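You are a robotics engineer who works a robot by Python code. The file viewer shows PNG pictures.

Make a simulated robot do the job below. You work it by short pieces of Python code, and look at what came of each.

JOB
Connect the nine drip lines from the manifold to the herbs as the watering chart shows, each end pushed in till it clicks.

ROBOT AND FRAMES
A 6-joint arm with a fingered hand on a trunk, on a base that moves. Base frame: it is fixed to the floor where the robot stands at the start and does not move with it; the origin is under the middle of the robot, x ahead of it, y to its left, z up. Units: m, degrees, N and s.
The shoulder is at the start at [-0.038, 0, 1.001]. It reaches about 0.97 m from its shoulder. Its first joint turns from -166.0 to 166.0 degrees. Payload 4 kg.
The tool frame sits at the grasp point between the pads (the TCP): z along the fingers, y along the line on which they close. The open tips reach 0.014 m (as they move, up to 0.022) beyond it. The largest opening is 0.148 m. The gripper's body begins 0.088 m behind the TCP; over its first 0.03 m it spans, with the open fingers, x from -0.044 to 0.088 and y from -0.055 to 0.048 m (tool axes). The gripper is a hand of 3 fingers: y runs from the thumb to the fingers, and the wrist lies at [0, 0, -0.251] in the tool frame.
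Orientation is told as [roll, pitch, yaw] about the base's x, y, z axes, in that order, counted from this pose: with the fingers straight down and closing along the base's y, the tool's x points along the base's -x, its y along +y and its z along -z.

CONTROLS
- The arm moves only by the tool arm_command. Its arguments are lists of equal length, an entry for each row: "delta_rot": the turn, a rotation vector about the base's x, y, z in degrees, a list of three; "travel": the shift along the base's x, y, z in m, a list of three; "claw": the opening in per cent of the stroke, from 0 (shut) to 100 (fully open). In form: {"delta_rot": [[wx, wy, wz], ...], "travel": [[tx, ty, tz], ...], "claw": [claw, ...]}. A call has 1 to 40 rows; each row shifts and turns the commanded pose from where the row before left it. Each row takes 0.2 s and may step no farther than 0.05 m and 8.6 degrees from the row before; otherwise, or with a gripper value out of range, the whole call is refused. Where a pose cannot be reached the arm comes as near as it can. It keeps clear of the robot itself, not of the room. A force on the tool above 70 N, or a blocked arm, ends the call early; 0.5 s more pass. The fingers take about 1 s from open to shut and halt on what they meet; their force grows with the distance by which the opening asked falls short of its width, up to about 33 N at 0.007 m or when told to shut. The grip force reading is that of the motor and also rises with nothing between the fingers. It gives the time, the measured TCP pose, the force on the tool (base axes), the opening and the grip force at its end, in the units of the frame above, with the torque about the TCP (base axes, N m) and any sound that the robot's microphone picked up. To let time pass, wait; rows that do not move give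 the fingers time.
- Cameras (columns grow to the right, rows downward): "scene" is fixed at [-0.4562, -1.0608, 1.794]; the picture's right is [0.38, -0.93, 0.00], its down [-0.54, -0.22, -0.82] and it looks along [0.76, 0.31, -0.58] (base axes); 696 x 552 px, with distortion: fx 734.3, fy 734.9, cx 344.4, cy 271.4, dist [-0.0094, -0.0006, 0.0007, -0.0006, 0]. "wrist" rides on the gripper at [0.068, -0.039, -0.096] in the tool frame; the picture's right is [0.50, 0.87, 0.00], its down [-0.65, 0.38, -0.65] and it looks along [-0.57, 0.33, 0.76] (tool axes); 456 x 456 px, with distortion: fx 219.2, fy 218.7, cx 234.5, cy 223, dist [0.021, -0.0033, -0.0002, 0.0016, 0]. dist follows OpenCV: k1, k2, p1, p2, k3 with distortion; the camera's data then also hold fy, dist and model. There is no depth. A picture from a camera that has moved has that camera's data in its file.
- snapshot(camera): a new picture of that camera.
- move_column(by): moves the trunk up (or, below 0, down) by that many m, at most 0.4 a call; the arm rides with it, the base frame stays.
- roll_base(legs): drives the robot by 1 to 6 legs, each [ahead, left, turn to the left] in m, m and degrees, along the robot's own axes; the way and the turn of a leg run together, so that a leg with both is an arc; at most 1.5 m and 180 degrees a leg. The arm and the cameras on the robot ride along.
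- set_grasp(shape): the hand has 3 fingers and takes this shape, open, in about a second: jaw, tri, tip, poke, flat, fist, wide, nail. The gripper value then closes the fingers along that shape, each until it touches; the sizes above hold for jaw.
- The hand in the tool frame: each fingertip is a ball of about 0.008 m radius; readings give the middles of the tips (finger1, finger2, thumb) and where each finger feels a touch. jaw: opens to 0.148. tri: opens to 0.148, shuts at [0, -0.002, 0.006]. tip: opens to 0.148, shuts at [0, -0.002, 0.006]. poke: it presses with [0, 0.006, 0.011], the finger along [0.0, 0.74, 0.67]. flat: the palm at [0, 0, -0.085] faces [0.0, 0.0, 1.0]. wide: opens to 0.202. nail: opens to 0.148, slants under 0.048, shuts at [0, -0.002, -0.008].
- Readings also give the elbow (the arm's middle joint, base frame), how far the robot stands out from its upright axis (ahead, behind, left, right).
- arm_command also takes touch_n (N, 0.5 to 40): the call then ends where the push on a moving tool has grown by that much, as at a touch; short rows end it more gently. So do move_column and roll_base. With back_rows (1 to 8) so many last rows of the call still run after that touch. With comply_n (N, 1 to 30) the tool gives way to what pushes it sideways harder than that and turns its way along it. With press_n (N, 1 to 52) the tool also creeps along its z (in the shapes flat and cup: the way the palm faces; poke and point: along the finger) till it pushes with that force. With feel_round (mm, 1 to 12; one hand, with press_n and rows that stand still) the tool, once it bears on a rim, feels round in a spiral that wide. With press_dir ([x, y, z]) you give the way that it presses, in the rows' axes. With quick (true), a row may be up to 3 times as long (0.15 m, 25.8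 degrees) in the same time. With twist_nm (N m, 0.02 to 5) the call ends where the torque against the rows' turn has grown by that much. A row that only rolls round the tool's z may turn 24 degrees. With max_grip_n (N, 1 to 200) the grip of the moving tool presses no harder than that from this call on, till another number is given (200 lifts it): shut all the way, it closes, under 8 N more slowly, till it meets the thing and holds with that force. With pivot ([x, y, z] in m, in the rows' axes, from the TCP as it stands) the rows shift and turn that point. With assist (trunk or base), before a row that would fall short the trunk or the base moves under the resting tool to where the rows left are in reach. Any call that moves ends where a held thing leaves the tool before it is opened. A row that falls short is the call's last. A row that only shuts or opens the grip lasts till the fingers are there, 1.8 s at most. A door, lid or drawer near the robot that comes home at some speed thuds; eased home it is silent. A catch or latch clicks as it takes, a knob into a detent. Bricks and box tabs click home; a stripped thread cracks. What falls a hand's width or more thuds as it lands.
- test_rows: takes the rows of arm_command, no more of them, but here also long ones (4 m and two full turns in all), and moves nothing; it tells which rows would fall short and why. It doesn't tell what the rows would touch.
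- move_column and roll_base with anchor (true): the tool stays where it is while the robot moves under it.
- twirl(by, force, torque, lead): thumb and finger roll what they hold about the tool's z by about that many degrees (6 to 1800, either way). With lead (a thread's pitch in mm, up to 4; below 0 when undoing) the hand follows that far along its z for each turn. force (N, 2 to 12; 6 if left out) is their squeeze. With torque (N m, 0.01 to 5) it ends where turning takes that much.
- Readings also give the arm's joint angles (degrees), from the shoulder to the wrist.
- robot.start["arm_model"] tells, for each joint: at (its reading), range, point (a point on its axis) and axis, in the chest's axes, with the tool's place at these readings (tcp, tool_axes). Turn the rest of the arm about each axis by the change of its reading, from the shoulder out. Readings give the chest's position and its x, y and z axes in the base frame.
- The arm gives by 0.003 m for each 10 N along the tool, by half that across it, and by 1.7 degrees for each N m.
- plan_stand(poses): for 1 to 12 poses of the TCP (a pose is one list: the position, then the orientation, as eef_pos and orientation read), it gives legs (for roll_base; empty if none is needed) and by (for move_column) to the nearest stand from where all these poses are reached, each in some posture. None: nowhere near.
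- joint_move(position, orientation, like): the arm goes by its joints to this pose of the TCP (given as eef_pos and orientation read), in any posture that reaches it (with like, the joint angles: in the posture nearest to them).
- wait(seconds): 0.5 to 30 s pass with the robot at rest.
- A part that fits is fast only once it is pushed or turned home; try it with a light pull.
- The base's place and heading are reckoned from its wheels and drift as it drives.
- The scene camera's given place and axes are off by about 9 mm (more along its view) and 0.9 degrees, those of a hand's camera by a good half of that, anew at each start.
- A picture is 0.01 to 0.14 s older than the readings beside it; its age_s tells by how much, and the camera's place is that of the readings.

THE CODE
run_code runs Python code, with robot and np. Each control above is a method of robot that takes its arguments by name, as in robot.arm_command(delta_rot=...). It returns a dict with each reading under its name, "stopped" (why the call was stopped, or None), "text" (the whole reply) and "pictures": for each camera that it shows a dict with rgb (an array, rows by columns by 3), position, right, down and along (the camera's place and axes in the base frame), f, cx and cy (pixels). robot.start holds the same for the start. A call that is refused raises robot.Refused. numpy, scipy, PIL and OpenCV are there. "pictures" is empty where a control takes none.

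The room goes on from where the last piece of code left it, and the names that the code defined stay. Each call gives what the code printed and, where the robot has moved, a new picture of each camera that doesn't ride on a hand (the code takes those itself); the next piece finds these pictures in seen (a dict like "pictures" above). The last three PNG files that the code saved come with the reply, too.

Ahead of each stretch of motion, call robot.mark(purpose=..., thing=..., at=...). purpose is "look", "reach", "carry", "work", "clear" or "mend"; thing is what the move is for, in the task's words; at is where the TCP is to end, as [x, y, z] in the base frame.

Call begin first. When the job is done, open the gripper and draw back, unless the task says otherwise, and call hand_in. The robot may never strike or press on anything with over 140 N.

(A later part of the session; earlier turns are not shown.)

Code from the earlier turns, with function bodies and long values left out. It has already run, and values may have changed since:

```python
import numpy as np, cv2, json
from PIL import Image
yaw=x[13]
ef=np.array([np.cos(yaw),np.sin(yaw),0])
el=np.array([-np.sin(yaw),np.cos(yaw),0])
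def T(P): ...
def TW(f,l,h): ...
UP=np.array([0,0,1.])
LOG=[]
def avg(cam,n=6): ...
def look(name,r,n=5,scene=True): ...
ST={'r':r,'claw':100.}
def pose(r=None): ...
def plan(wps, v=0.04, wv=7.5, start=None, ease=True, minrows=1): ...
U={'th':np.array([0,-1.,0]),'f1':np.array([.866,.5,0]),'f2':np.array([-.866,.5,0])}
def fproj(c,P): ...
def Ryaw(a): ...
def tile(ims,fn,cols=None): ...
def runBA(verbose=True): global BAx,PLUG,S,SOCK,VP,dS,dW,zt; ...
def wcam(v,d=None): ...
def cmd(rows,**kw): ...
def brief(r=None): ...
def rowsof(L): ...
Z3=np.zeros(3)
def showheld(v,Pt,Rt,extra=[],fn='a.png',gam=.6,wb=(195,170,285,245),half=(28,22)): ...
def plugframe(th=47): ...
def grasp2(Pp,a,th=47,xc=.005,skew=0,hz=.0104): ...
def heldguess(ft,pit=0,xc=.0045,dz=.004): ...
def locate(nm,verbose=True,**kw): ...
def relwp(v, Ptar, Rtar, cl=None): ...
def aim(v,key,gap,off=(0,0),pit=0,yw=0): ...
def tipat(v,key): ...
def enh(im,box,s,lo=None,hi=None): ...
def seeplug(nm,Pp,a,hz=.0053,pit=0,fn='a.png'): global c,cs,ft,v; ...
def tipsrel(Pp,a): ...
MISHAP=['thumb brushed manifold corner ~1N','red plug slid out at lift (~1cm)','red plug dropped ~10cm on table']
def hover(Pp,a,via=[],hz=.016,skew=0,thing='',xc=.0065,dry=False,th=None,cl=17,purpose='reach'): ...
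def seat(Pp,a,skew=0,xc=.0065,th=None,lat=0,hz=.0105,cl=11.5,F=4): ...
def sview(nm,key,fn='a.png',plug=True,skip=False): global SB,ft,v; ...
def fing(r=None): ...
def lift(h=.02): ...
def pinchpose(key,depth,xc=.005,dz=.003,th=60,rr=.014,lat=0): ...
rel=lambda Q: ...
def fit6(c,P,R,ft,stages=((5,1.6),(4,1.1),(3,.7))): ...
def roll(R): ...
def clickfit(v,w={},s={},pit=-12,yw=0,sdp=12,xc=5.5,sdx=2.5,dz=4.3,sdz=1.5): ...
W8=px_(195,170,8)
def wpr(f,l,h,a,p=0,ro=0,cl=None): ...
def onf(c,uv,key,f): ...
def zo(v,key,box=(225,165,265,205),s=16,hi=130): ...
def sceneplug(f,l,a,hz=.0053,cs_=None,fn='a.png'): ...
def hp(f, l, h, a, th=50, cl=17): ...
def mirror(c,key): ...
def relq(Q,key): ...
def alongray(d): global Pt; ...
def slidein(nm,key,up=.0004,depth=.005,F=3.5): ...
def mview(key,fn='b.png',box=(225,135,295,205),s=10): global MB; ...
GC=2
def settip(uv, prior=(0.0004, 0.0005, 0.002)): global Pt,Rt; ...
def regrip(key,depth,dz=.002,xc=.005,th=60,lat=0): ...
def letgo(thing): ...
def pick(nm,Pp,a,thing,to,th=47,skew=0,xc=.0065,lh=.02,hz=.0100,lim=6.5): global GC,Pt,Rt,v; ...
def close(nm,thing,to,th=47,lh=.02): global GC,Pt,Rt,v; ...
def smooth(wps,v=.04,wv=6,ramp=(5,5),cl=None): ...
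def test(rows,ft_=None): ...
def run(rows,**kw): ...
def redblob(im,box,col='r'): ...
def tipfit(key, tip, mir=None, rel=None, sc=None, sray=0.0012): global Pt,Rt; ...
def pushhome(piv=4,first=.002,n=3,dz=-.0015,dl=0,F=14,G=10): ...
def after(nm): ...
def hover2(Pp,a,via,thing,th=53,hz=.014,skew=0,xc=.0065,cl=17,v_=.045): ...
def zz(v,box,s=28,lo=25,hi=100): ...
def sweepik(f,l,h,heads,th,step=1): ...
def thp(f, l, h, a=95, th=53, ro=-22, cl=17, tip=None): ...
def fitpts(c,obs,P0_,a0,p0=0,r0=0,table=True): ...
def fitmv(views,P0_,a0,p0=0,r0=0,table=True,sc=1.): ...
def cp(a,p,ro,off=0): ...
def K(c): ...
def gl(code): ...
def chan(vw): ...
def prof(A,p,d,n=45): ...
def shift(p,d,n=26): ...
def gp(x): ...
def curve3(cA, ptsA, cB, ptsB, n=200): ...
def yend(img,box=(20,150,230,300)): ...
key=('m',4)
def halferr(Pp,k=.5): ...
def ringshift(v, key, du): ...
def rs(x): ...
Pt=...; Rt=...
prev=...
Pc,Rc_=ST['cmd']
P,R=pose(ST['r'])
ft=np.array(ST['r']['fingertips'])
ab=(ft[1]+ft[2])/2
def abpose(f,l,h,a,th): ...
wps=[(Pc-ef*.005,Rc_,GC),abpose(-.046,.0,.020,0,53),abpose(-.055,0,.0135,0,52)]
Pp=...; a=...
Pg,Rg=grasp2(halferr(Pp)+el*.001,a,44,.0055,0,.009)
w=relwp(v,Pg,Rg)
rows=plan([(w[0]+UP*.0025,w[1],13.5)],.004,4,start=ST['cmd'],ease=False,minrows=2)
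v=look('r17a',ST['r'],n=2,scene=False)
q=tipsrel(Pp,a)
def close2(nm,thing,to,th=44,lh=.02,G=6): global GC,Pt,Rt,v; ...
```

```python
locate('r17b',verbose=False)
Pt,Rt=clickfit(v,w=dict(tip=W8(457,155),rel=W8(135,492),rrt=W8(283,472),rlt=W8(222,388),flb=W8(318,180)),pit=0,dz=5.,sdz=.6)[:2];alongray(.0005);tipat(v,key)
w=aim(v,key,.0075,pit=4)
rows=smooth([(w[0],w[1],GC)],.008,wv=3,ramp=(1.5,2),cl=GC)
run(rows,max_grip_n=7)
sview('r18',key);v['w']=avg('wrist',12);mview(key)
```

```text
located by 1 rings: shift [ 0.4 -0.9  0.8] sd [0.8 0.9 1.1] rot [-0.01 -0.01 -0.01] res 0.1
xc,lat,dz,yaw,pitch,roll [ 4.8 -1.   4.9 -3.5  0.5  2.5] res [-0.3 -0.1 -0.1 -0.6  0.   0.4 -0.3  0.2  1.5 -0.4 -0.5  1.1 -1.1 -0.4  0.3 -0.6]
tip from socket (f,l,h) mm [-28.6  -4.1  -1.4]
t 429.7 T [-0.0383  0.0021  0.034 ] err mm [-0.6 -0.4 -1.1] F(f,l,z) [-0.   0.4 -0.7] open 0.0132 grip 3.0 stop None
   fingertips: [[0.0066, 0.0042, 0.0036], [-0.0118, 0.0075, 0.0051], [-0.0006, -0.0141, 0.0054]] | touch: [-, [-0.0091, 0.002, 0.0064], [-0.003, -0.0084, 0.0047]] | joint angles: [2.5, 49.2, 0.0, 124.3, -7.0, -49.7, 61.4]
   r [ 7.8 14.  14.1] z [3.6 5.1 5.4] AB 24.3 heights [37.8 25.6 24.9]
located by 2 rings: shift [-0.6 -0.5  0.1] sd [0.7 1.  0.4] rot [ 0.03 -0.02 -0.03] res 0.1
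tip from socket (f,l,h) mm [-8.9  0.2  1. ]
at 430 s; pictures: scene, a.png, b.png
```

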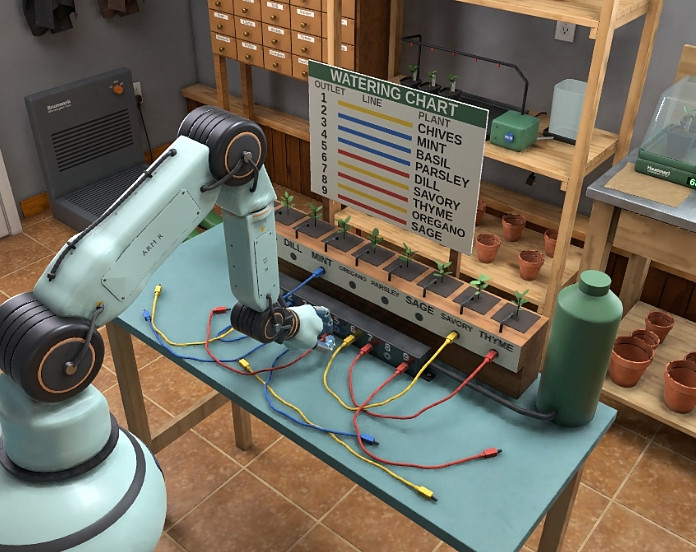

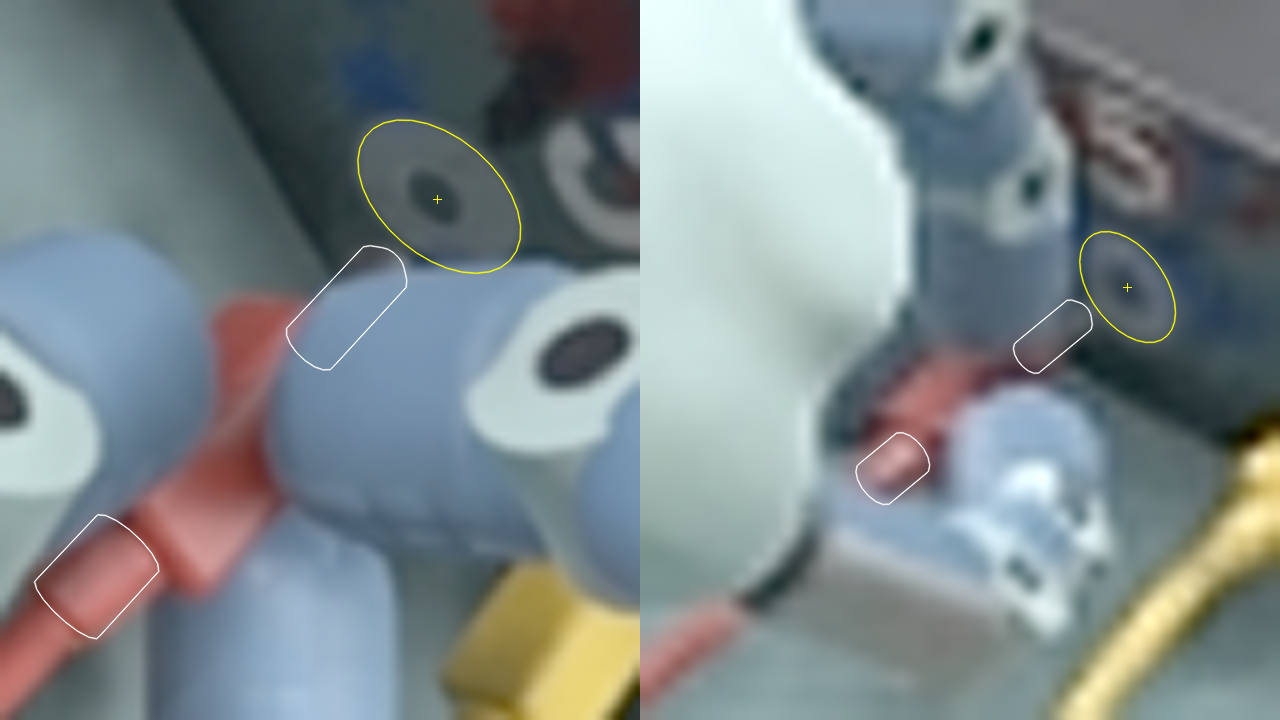

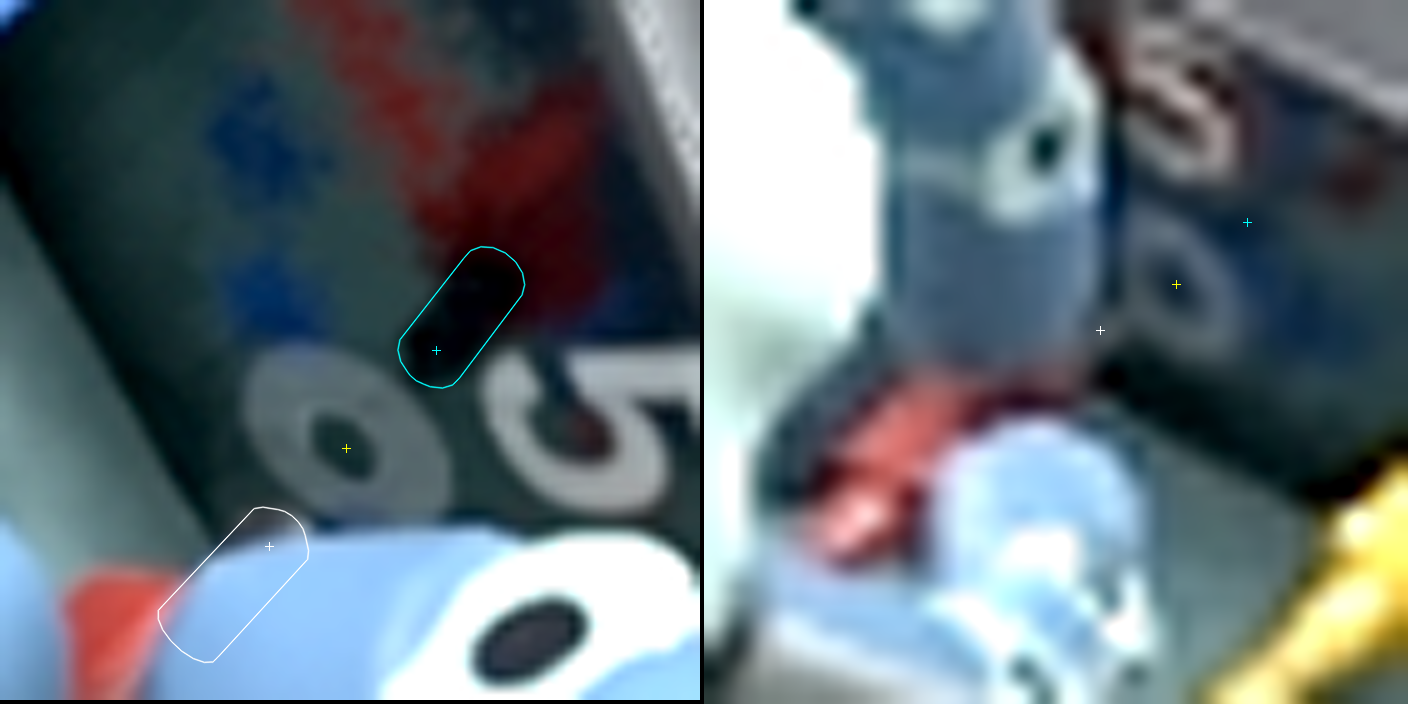

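```python
v['w']=avg('wrist',24);box=(240,155,282,197);s_=22
a_=enh(v['w']['rgb'],box,s_,lo=12,hi=95)
for x in range(0,a_.shape[1],110):
    for y in range(0,a_.shape[0],110): cv2.circle(a_,(x,y),1,(255,255,0),-1)
Image.fromarray(a_).save('a.png')
c=wcam(v);u0=fproj(c,SOCK[key])[0];print((u0-box[:2]+.5)*s_-.5)
for n_,d in(('l',el),('h',UP),('f',ef)): print(n_,(fproj(c,SOCK[key]+d*.001)[0]-u0).round(2))
```

```text
[432.836  546.7634]
l [-0.6  -1.16]
h [ 1.07 -0.05]
f [ 0.76 -0.89]
at 430 s; pictures: a.png
```

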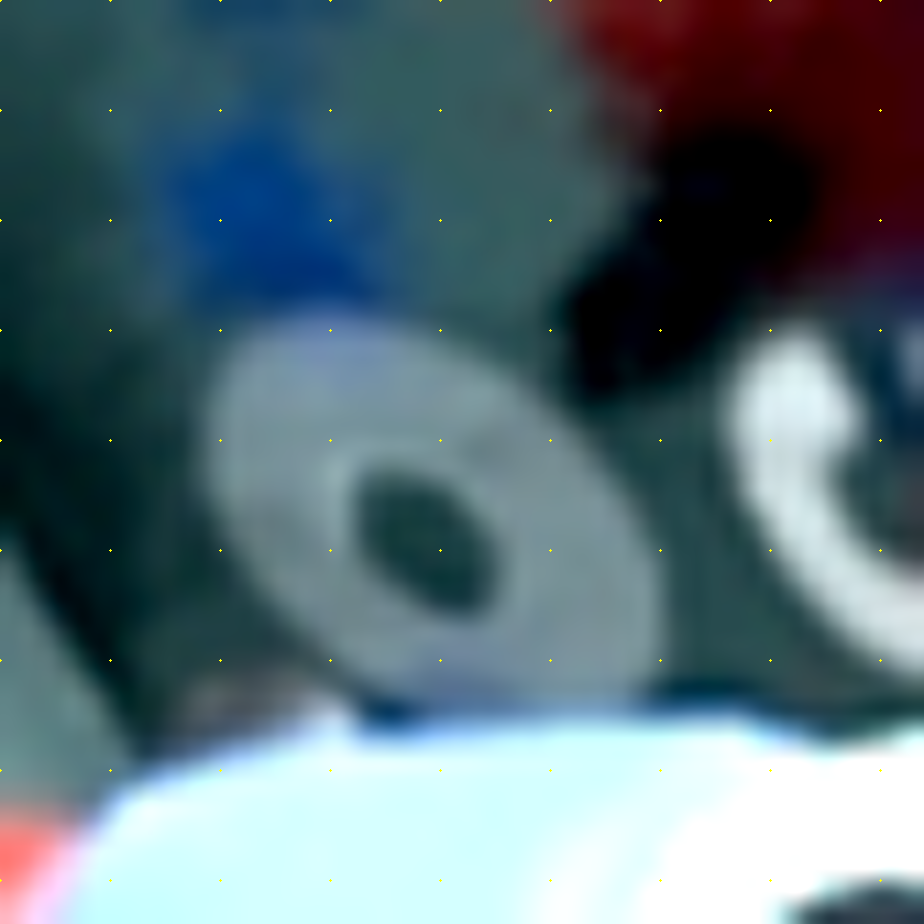

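```python
TIPPX=np.array([252.6,187.8]);G0=9.8;V0=v
def ncc(A,B,box,guess,rad=4,up=8):
    f=lambda im:cv2.resize(im.astype(np.float32),None,fx=up,fy=up,interpolation=cv2.INTER_CUBIC)
    x0,y0,x1,y1=box;t=f(A[y0:y1,x0:x1]);gx,gy=int(round(guess[0])),int(round(guess[1]))
    s=f(B[y0+gy-rad:y1+gy+rad,x0+gx-rad:x1+gx+rad]);m=cv2.matchTemplate(s,t,cv2.TM_CCOEFF_NORMED);_,mx,_,p=cv2.minMaxLoc(m)
    return np.array([gx-rad+p[0]/up,gy-rad+p[1]/up]),round(mx,2)
r=cmd(rowsof([(ef*.0025-UP*.0002,GC)]*3));brief();fing()
sview('r19',key);v['w']=avg('wrist',16);c=wcam(v);c0=wcam(V0)
du=fproj(c,SOCK[key])[0]-fproj(c0,SOCK[key])[0];print('ring moved (model)',du.round(1))
print('ring',ncc(V0['w']['rgb'],v['w']['rgb'],(248,168,260,180),du),'numeral',ncc(V0['w']['rgb'],v['w']['rgb'],(271,166,293,180),du))
print('mirror',ncc(V0['w']['rgb'],v['w']['rgb'],(266,152,286,167),(-11.4,13.3)))
mview(key);tile([zz(v,(238,168,270,198),s=24,lo=15,hi=100)],'c.png')
```

```text
t 431.3 T [-0.03    0.0013  0.0321] err mm [-0.1 -1.4 -2.4] F(f,l,z) [-0.3  0.3 -0.1] open 0.0132 grip 3.5 stop None
   fingertips: [[0.0066, 0.0042, 0.0036], [-0.0118, 0.0075, 0.0051], [-0.0006, -0.0141, 0.0054]] | touch: [-, [-0.0095, 0.0023, 0.0062], [-0.0032, -0.009, 0.005]] | joint angles: [2.4, 49.7, 0.0, 122.8, -7.1, -48.7, 61.6]
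   r [ 7.8 14.  14.1] z [3.6 5.1 5.4] AB 24.3 heights [35.9 23.7 23. ]
located by 2 rings: shift [-0.7 -0.4 -0.1] sd [0.7 1.  0.3] rot [ 0.02 -0.02 -0.03] res 0.1
tip from socket (f,l,h) mm [-0.9  0.2 -0.9]
ring moved (model) [-4.2  7.2]
ring (array([-4.75,  6.5 ]), 0.89) numeral (array([-3.875,  7.875]), 0.95)
mirror (array([-11.,  12.]), 0.81)
at 431 s; pictures: scene, a.png, b.png, c.png
```

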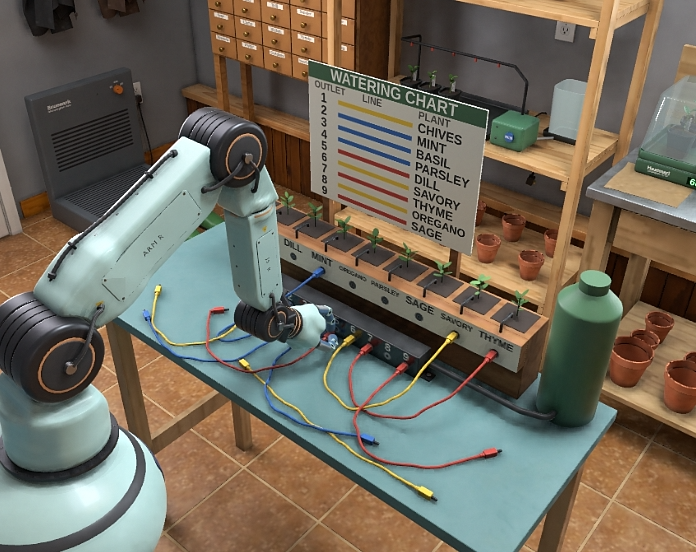

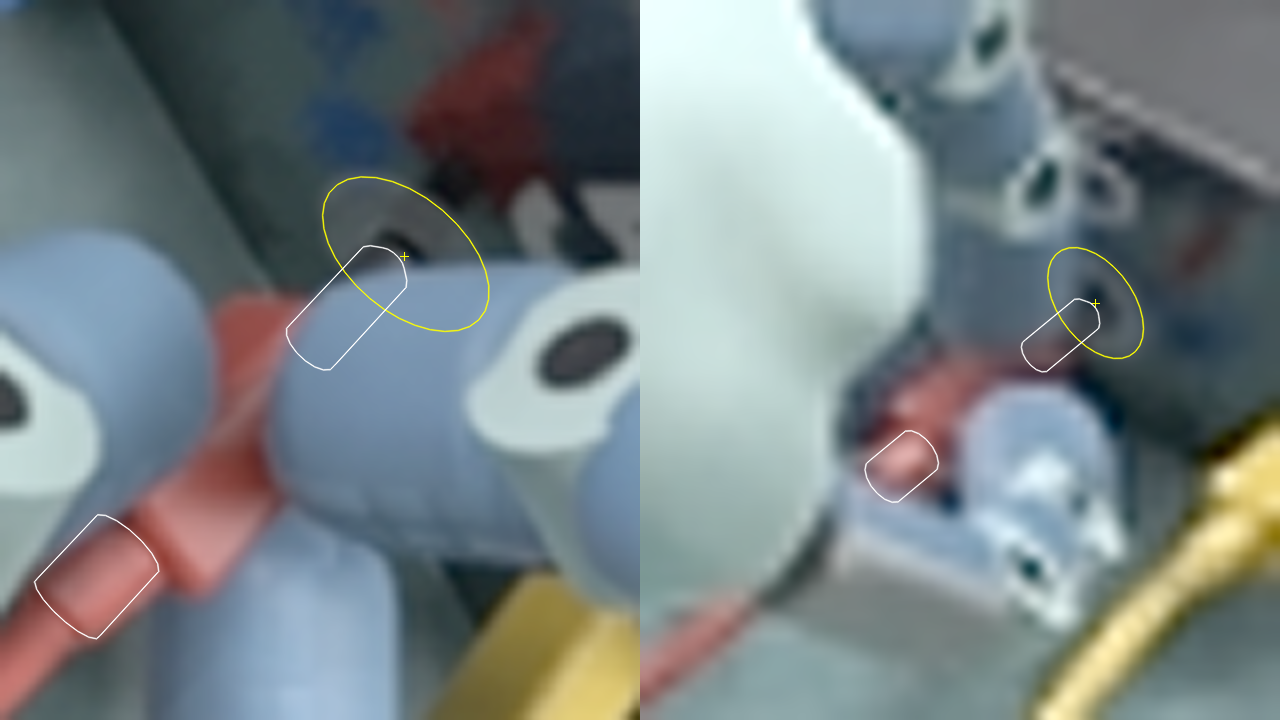

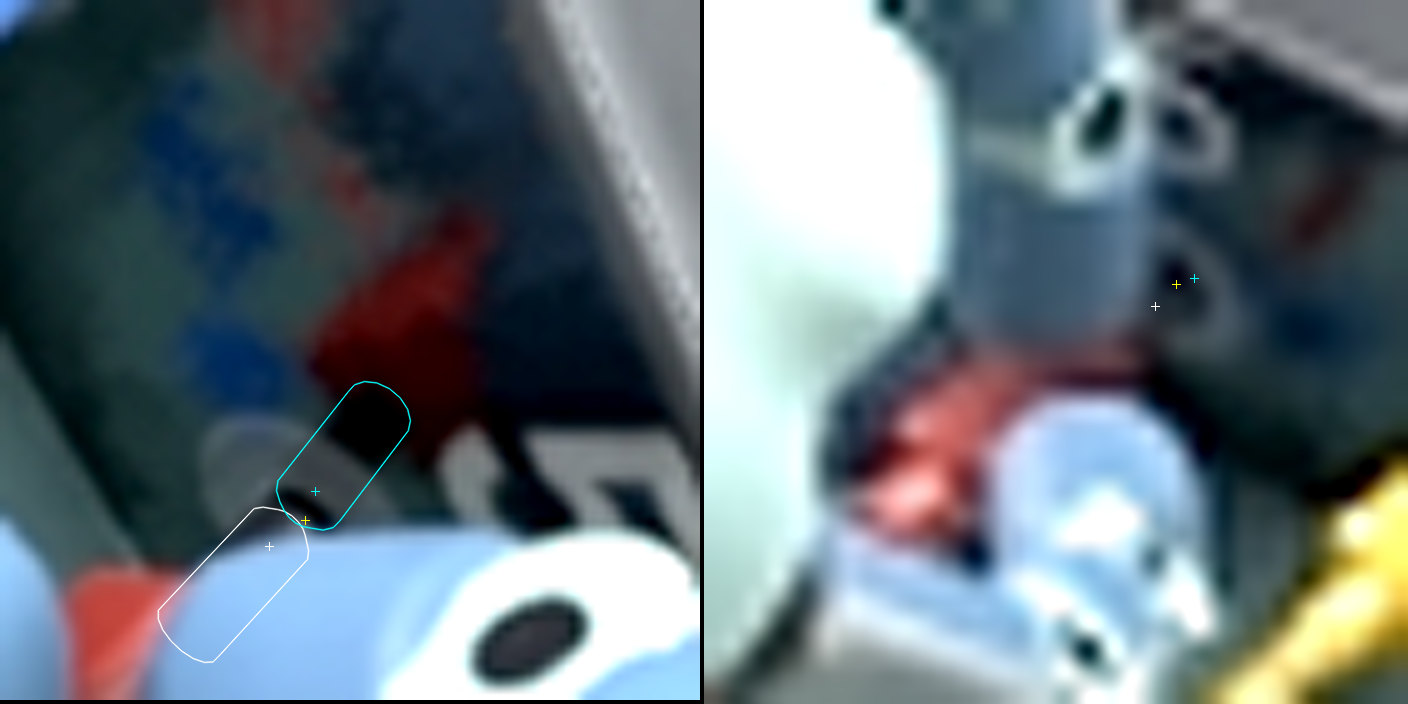

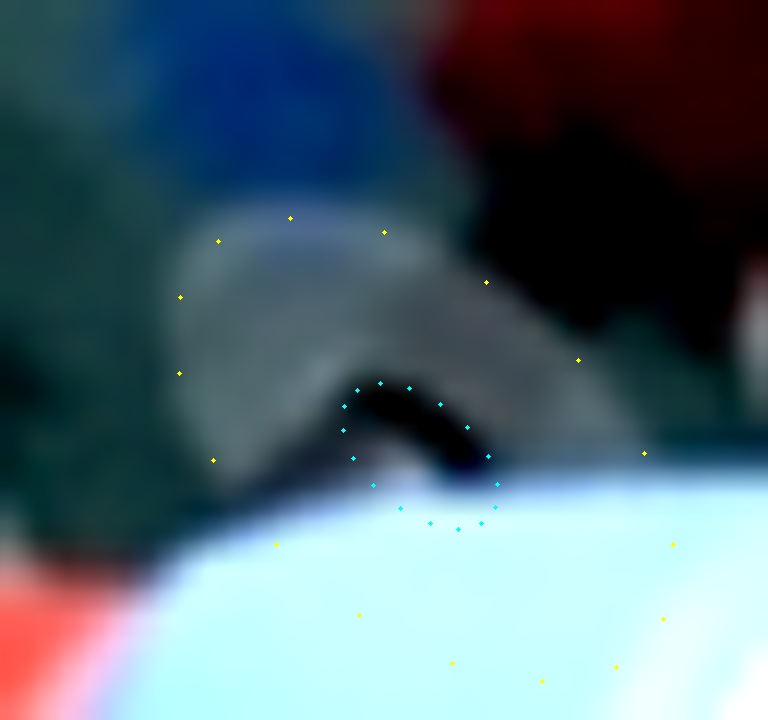

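```python
V1=v
r=cmd(rowsof([(ef*.0008+UP*.0006,GC)]));brief();fing()
def track(Va,Vb,rbox,mbox):
    ca,cb=wcam(Va),wcam(Vb);du=fproj(cb,SOCK[key])[0]-fproj(ca,SOCK[key])[0];df=(pose(Vb['r'])[0]-pose(Va['r'])[0])@ef*1e3
    u0=fproj(cb,SOCK[key])[0];J=np.c_[[fproj(cb,SOCK[key]+d*.001)[0]-u0 for d in(ef,el,UP)]].T
    rs_,q1=ncc(Va['w']['rgb'],Vb['w']['rgb'],rbox,du,3);ms,q2=ncc(Va['w']['rgb'],Vb['w']['rgb'],mbox,-1.85*df*J[:,0],3) if mbox else(None,0)
    dg=df if ms is None else -(ms@J[:,0])/(J[:,0]@J[:,0])/1.85
    x=np.linalg.solve(J[:,1:],-rs_-J[:,0]*dg);print('ring',rs_,q1,'model',du.round(1),'mirror',ms,q2,'df read %.1f mirror %.1f'%(df,dg),'hand moved l,h',x.round(1))
sview('r20',key);v['w']=avg('wrist',16)
track(V1,v,(243,174,254,186),(253,163,272,180));track(V1,v,(268,175,290,186),(253,163,272,180))
tile([zz(V1,(238,168,268,198),s=24,lo=15,hi=100),zz(v,(238,168,268,198),s=24,lo=15,hi=100)],'c.png')
```

```text
t 431.9 T [-0.0288  0.0039  0.0328] err mm [ 1.   1.  -2.3] F(f,l,z) [-0.3  0.1  0.1] open 0.0125 grip 3.2 stop None
   fingertips: [[0.0066, 0.0042, 0.0036], [-0.013, 0.0071, 0.006], [-0.0006, -0.0141, 0.0054]] | touch: [-, [-0.0096, 0.0026, 0.0057], [-0.0028, -0.009, 0.0052]] | joint angles: [2.3, 49.4, 0.0, 122.7, -6.9, -48.4, 61.6]
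   r [ 7.8 14.8 14.1] z [3.6 6.  5.4] AB 24.6 heights [36.6 22.9 23.7]
located by 2 rings: shift [-0.4 -0.7  1.2] sd [0.6 1.  0.3] rot [-0.   -0.03 -0.01] res 0.1
tip from socket (f,l,h) mm [0.5 1.  0.6]
ring [-2.375  2.25 ] 0.91 model [-2.2  2.2] mirror [-2.625  2.375] 0.97 df read 1.2 mirror 1.5 hand moved l,h [0.7 1.5]
ring [-2.75  2.  ] 0.94 model [-2.2  2.2] mirror [-2.625  2.375] 0.97 df read 1.2 mirror 1.5 hand moved l,h [0.5 1.7]
at 432 s; pictures: scene, a.png, c.png
```

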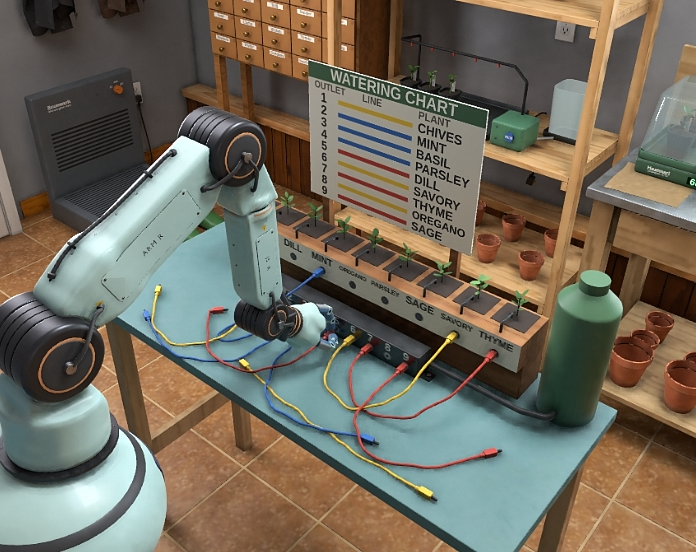

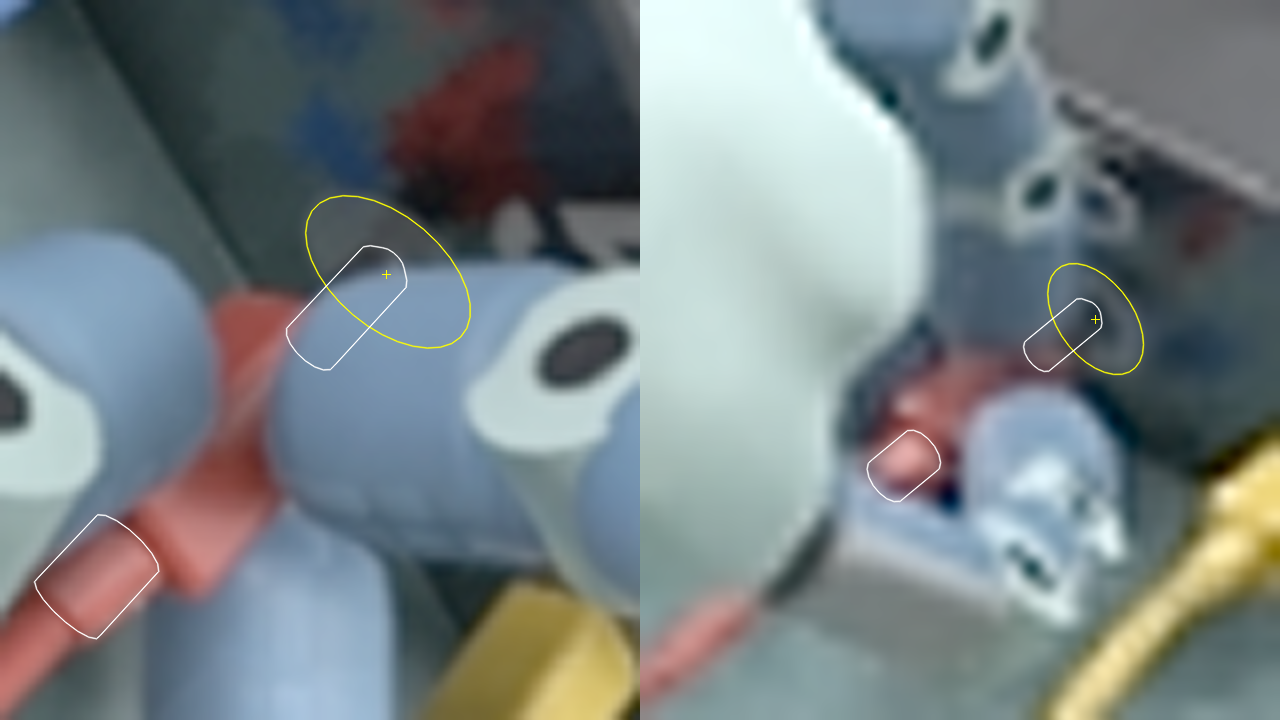

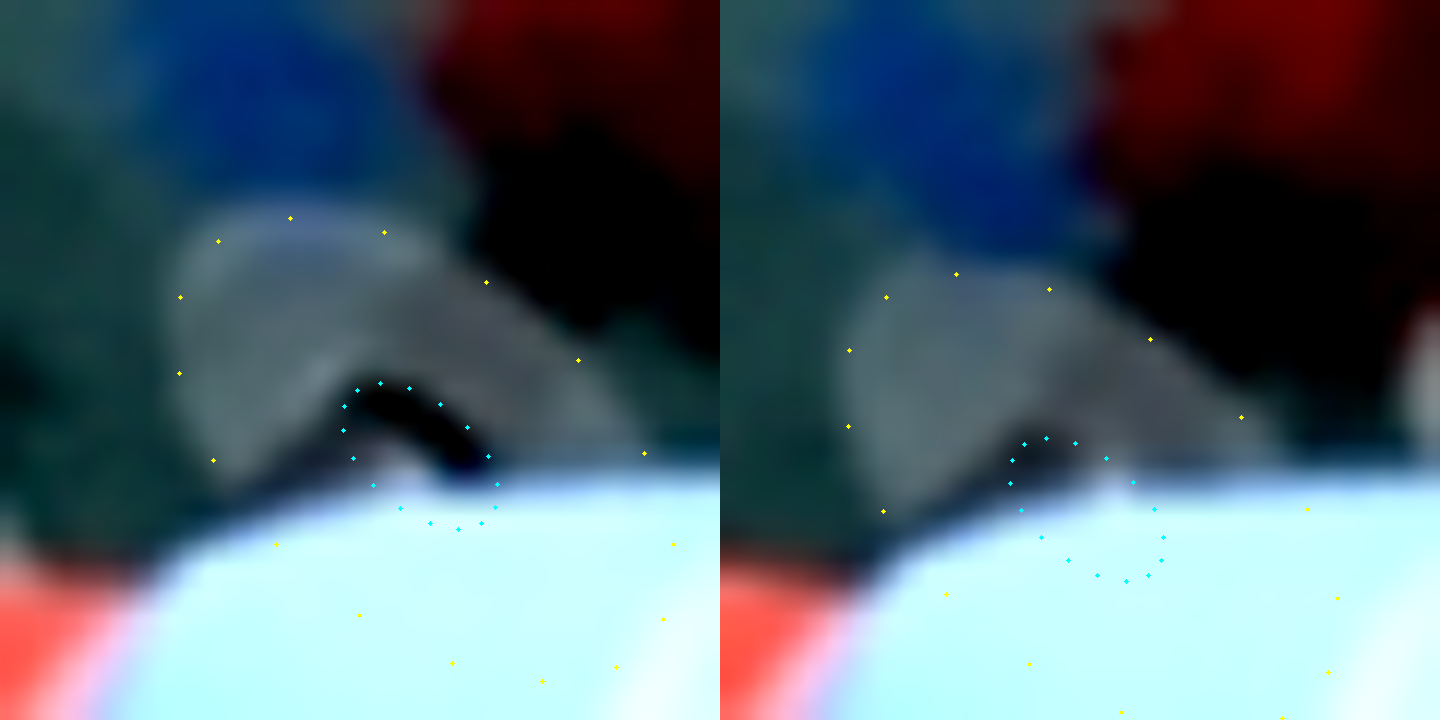

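```python
V2=v
r=cmd(rowsof([(-el*.0004-UP*.0003,GC)]));brief();fing()
sview('r21',key);v['w']=avg('wrist',16)
track(V2,v,(241,176,252,188),(251,165,270,182));track(V2,v,(266,177,288,187),(251,165,270,182))
tile([zz(V2,(238,168,268,198),s=24,lo=15,hi=100),zz(v,(238,168,268,198),s=24,lo=15,hi=100)],'c.png')
```

```text
t 432.4 T [-0.0296  0.0008  0.0329] err mm [-0.5 -1.4 -1.9] F(f,l,z) [ 0.2 -0.7  0.1] open 0.0125 grip 2.3 stop None
   fingertips: [[0.0066, 0.0042, 0.0036], [-0.013, 0.0071, 0.006], [-0.0006, -0.0141, 0.0054]] | touch: [-, [-0.0099, 0.0023, 0.0057], [-0.0035, -0.0083, 0.0049]] | joint angles: [2.5, 49.6, 0.0, 122.6, -7.2, -48.5, 61.6]
   r [ 7.8 14.8 14.1] z [3.6 6.  5.4] AB 24.6 heights [36.7 23.  23.8]
located by 2 rings: shift [-0.3  0.1  0.8] sd [0.6 1.  0.3] rot [-0.05 -0.01 -0.03] res 0.2
tip from socket (f,l,h) mm [ 0.1 -0.2 -0.3]
ring [ 0.375 -1.75 ] 0.94 model [ 0.5 -1.6] mirror [ 0.5  -1.25] 0.97 df read -0.8 mirror -0.6 hand moved l,h [-1.  -0.6]
ring [ 0.75 -1.75] 0.99 model [ 0.5 -1.6] mirror [ 0.5  -1.25] 0.97 df read -0.8 mirror -0.6 hand moved l,h [-1.  -0.9]
at 432 s; pictures: scene, a.png, c.png
```

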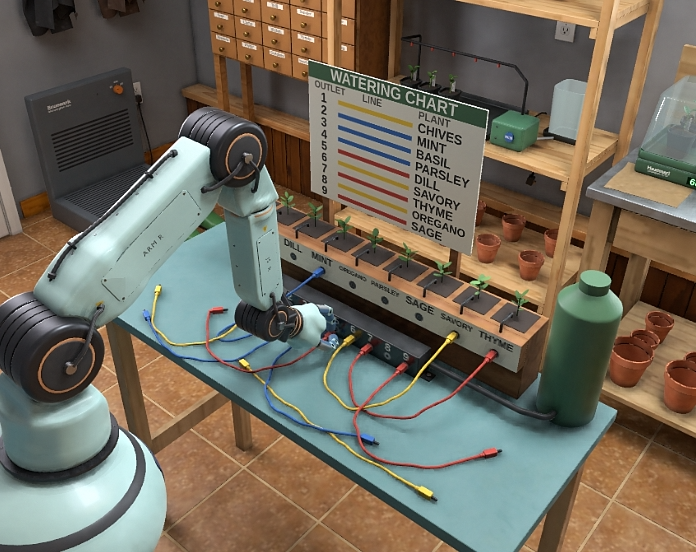

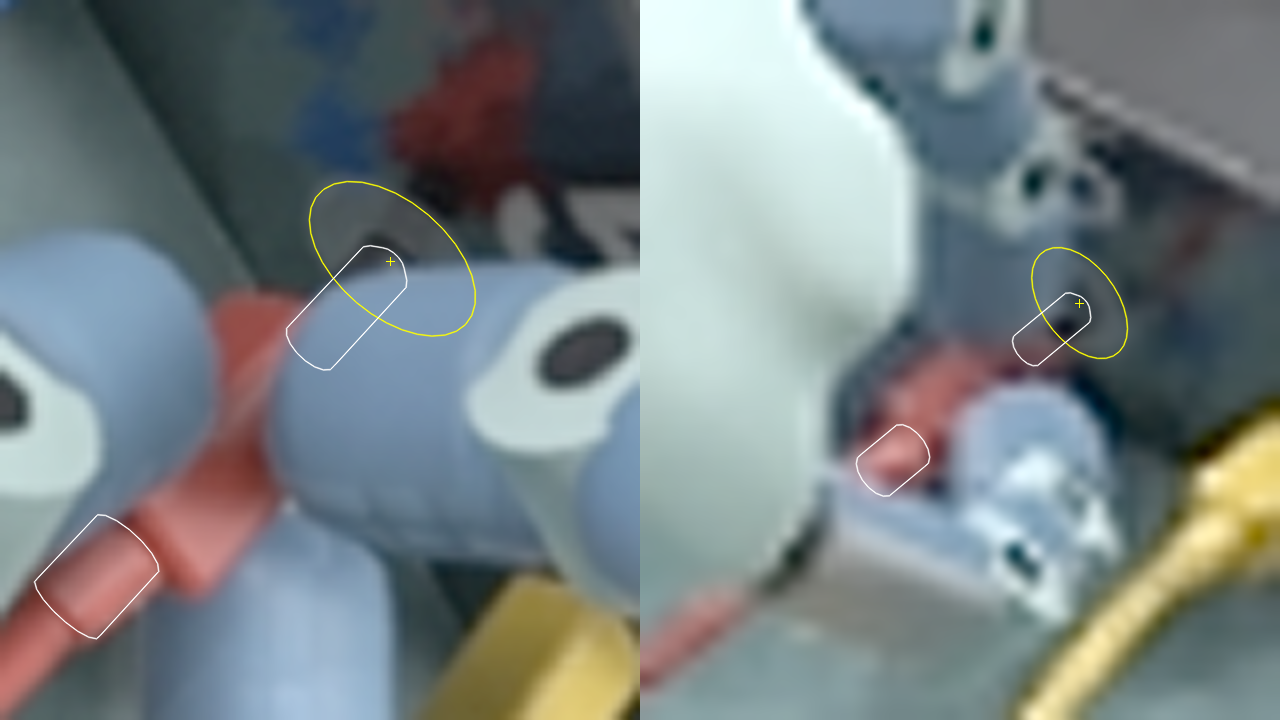

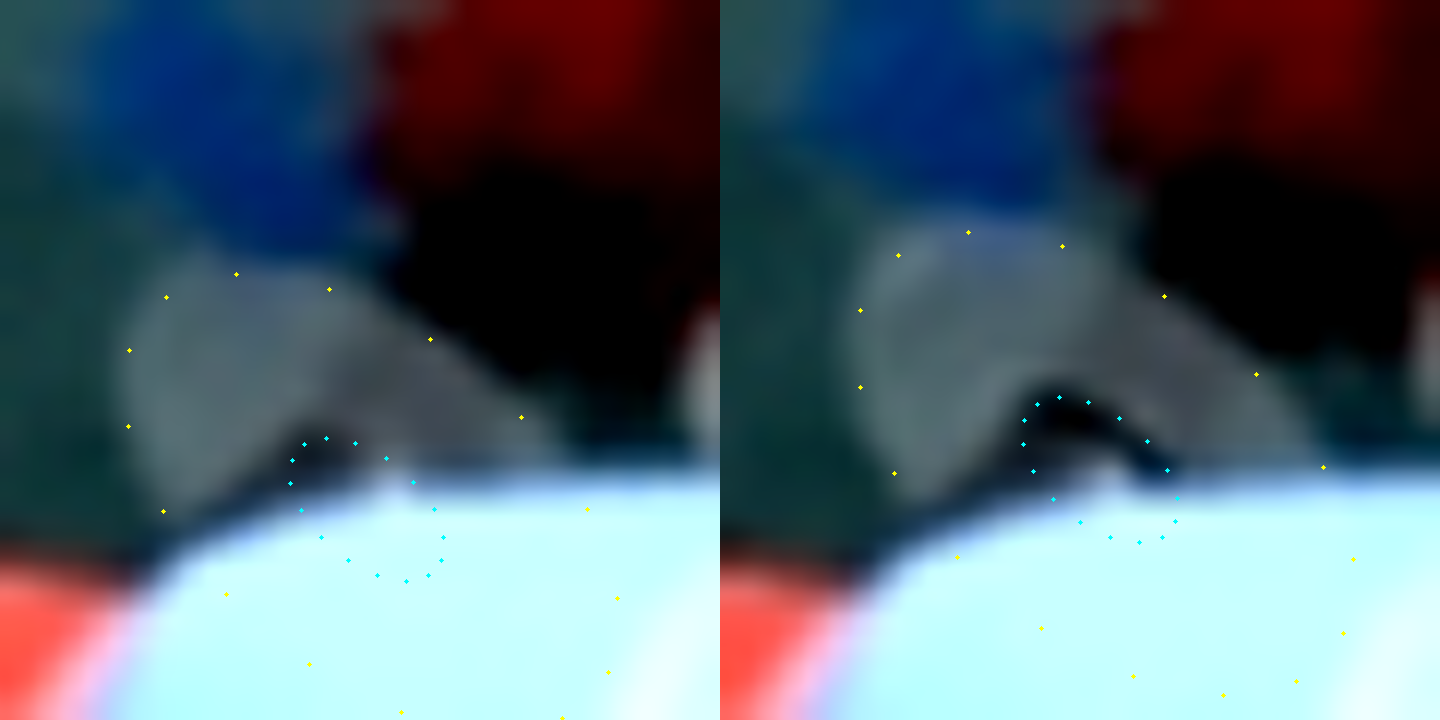

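```python
V3=v
robot.mark(purpose='work',thing='push red drip line end into outlet 5',at=list(ST['cmd'][0]+ef*.013))
r=cmd(rowsof([(ef*.001-UP*.00008-el*.00008,GC)]*3));brief();fing()
sview('r22',key,skip=True);v['w']=avg('wrist',16)
track(V3,v,(241,174,252,185),(251,164,270,180))
tile([zz(V3,(232,168,268,200),s=20,lo=15,hi=100),zz(v,(232,168,268,200),s=20,lo=15,hi=100)],'c.png')
```

```text
t 433.3 T [-0.0278  0.0007  0.0332] err mm [-1.6 -0.9 -1.3] F(f,l,z) [-1.5  0.1  0.1] open 0.0126 grip 2.9 stop None
   fingertips: [[0.0066, 0.0042, 0.0036], [-0.013, 0.0071, 0.006], [-0.0006, -0.0141, 0.0054]] | touch: [-, [-0.0085, 0.0013, 0.0066], [-0.0034, -0.0086, 0.0042]] | joint angles: [2.4, 49.5, 0.0, 122.3, -7.2, -48.0, 61.7]
   r [ 7.8 14.8 14.1] z [3.6 6.  5.4] AB 24.6 heights [36.9 23.3 24.1]
located by 2 rings: shift [-0.4 -0.3  0.8] sd [0.6 1.  0.3] rot [-0.02 -0.02 -0.02] res 0.0
tip from socket (f,l,h) mm [1.8 0.  0.4]
ring [-2.25  2.25] 0.97 model [-2.   1.8] mirror [-2.5   2.25] 0.97 df read 1.8 mirror 1.4 hand moved l,h [0.8 1.5]
at 433 s; pictures: scene, a.png, c.png
```

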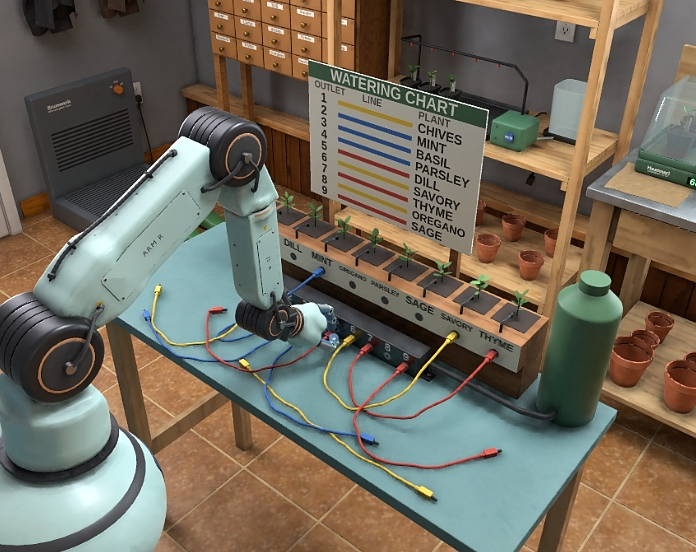

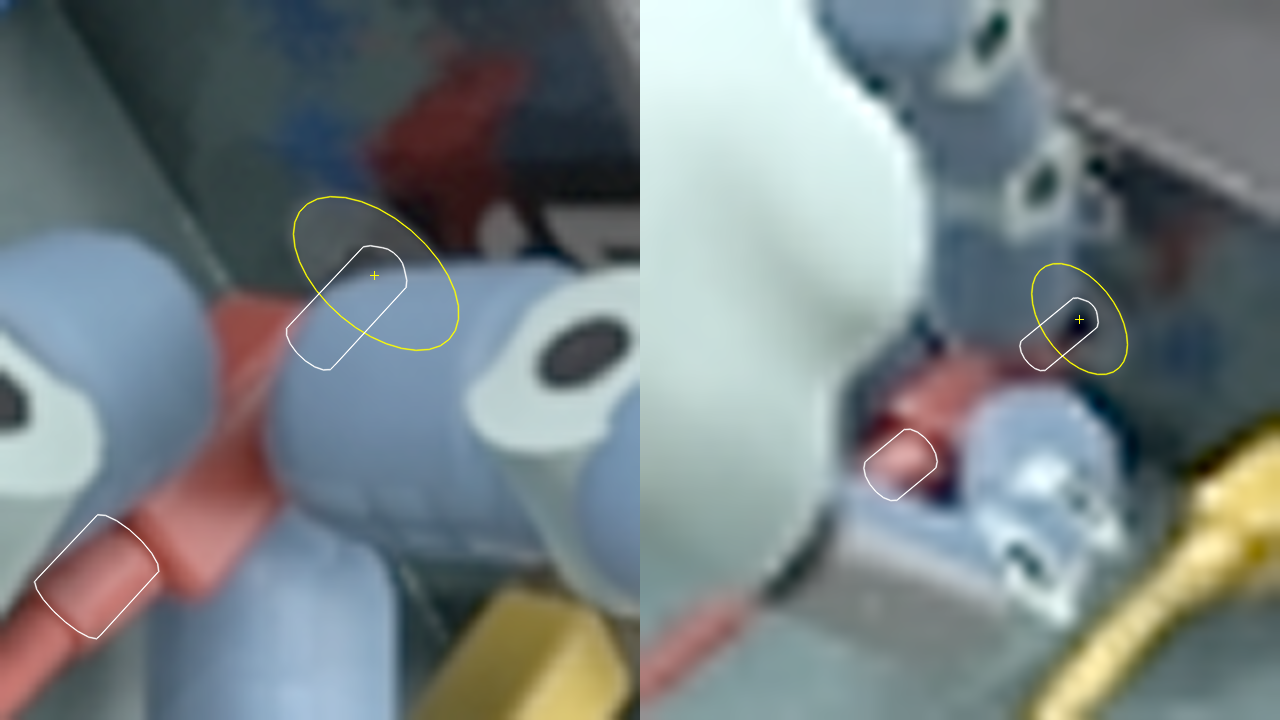

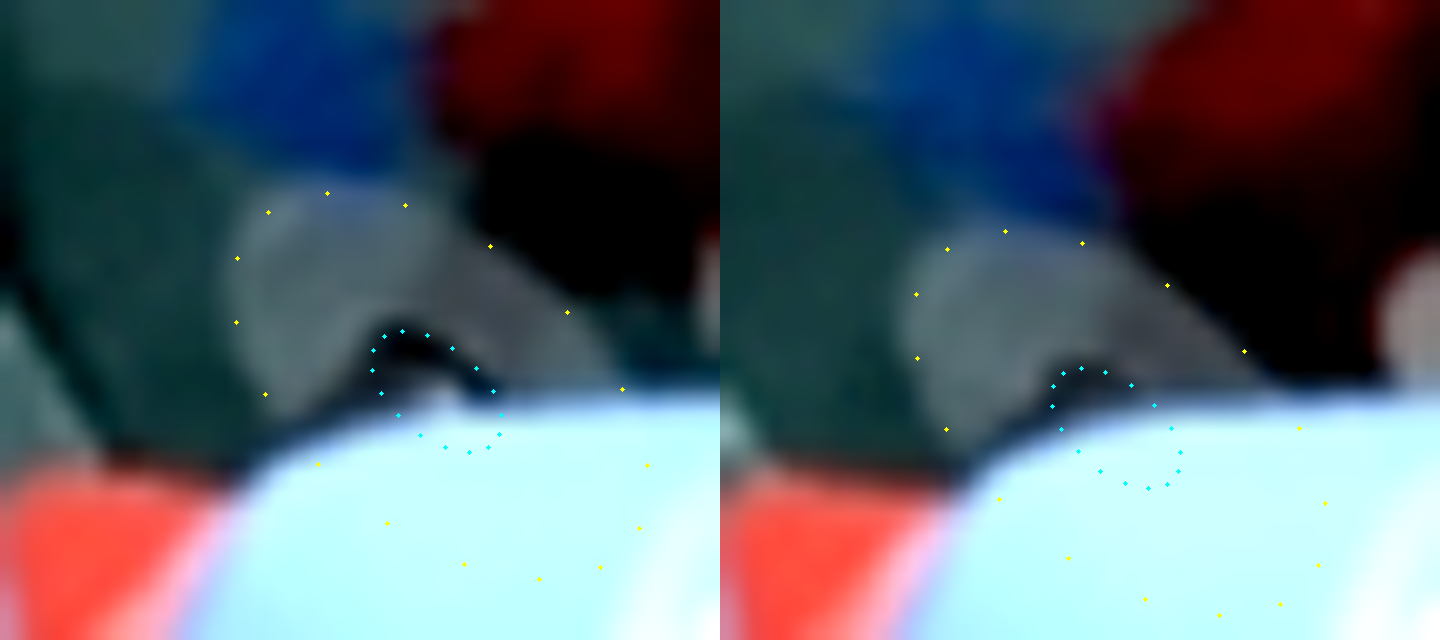

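```python
V4=v
r=cmd(rowsof([(ef*.001-UP*.0001-el*.0001,GC)]*3));brief();fing()
sview('r23',key,skip=True);v['w']=avg('wrist',12)
track(V4,v,(239,176,250,187),(249,166,268,182))
tile([zz(V4,(230,168,266,200),s=20,lo=15,hi=100),zz(v,(230,168,266,200),s=20,lo=15,hi=100)],'c.png')
```

```text
t 434.2 T [-0.0263  0.0022  0.0347] err mm [-2.5  1.3  0.5] F(f,l,z) [-4.4 -0.1 -0.3] open 0.0131 grip 6.9 stop None
   fingertips: [[0.0039, 0.002, 0.001], [-0.0124, 0.0064, 0.0049], [0.0003, -0.0131, 0.0051]] | touch: [[-0.0011, 0.0056, 0.0098], [-0.0091, 0.0019, 0.0054], [-0.0031, -0.0075, 0.0046]] | joint angles: [2.4, 49.6, 0.0, 121.9, -7.2, -47.6, 61.8]
   r [ 4.4 14.  13.1] z [1.  4.9 5.1] AB 23.3 heights [37.5 25.6 26.8]
located by 3 rings: shift [-0.  -0.9 -0.4] sd [0.5 0.4 0.2] rot [-0.01  0.01 -0.04] res 0.5
tip from socket (f,l,h) mm [ 4.1 -0.3  0.4]
ring [-1.875  2.125] 0.94 model [-2.1  1.8] mirror [-2.25  2.5 ] 0.94 df read 1.5 mirror 1.4 hand moved l,h [0.6 1.1]
at 434 s; pictures: scene, a.png, c.png
```

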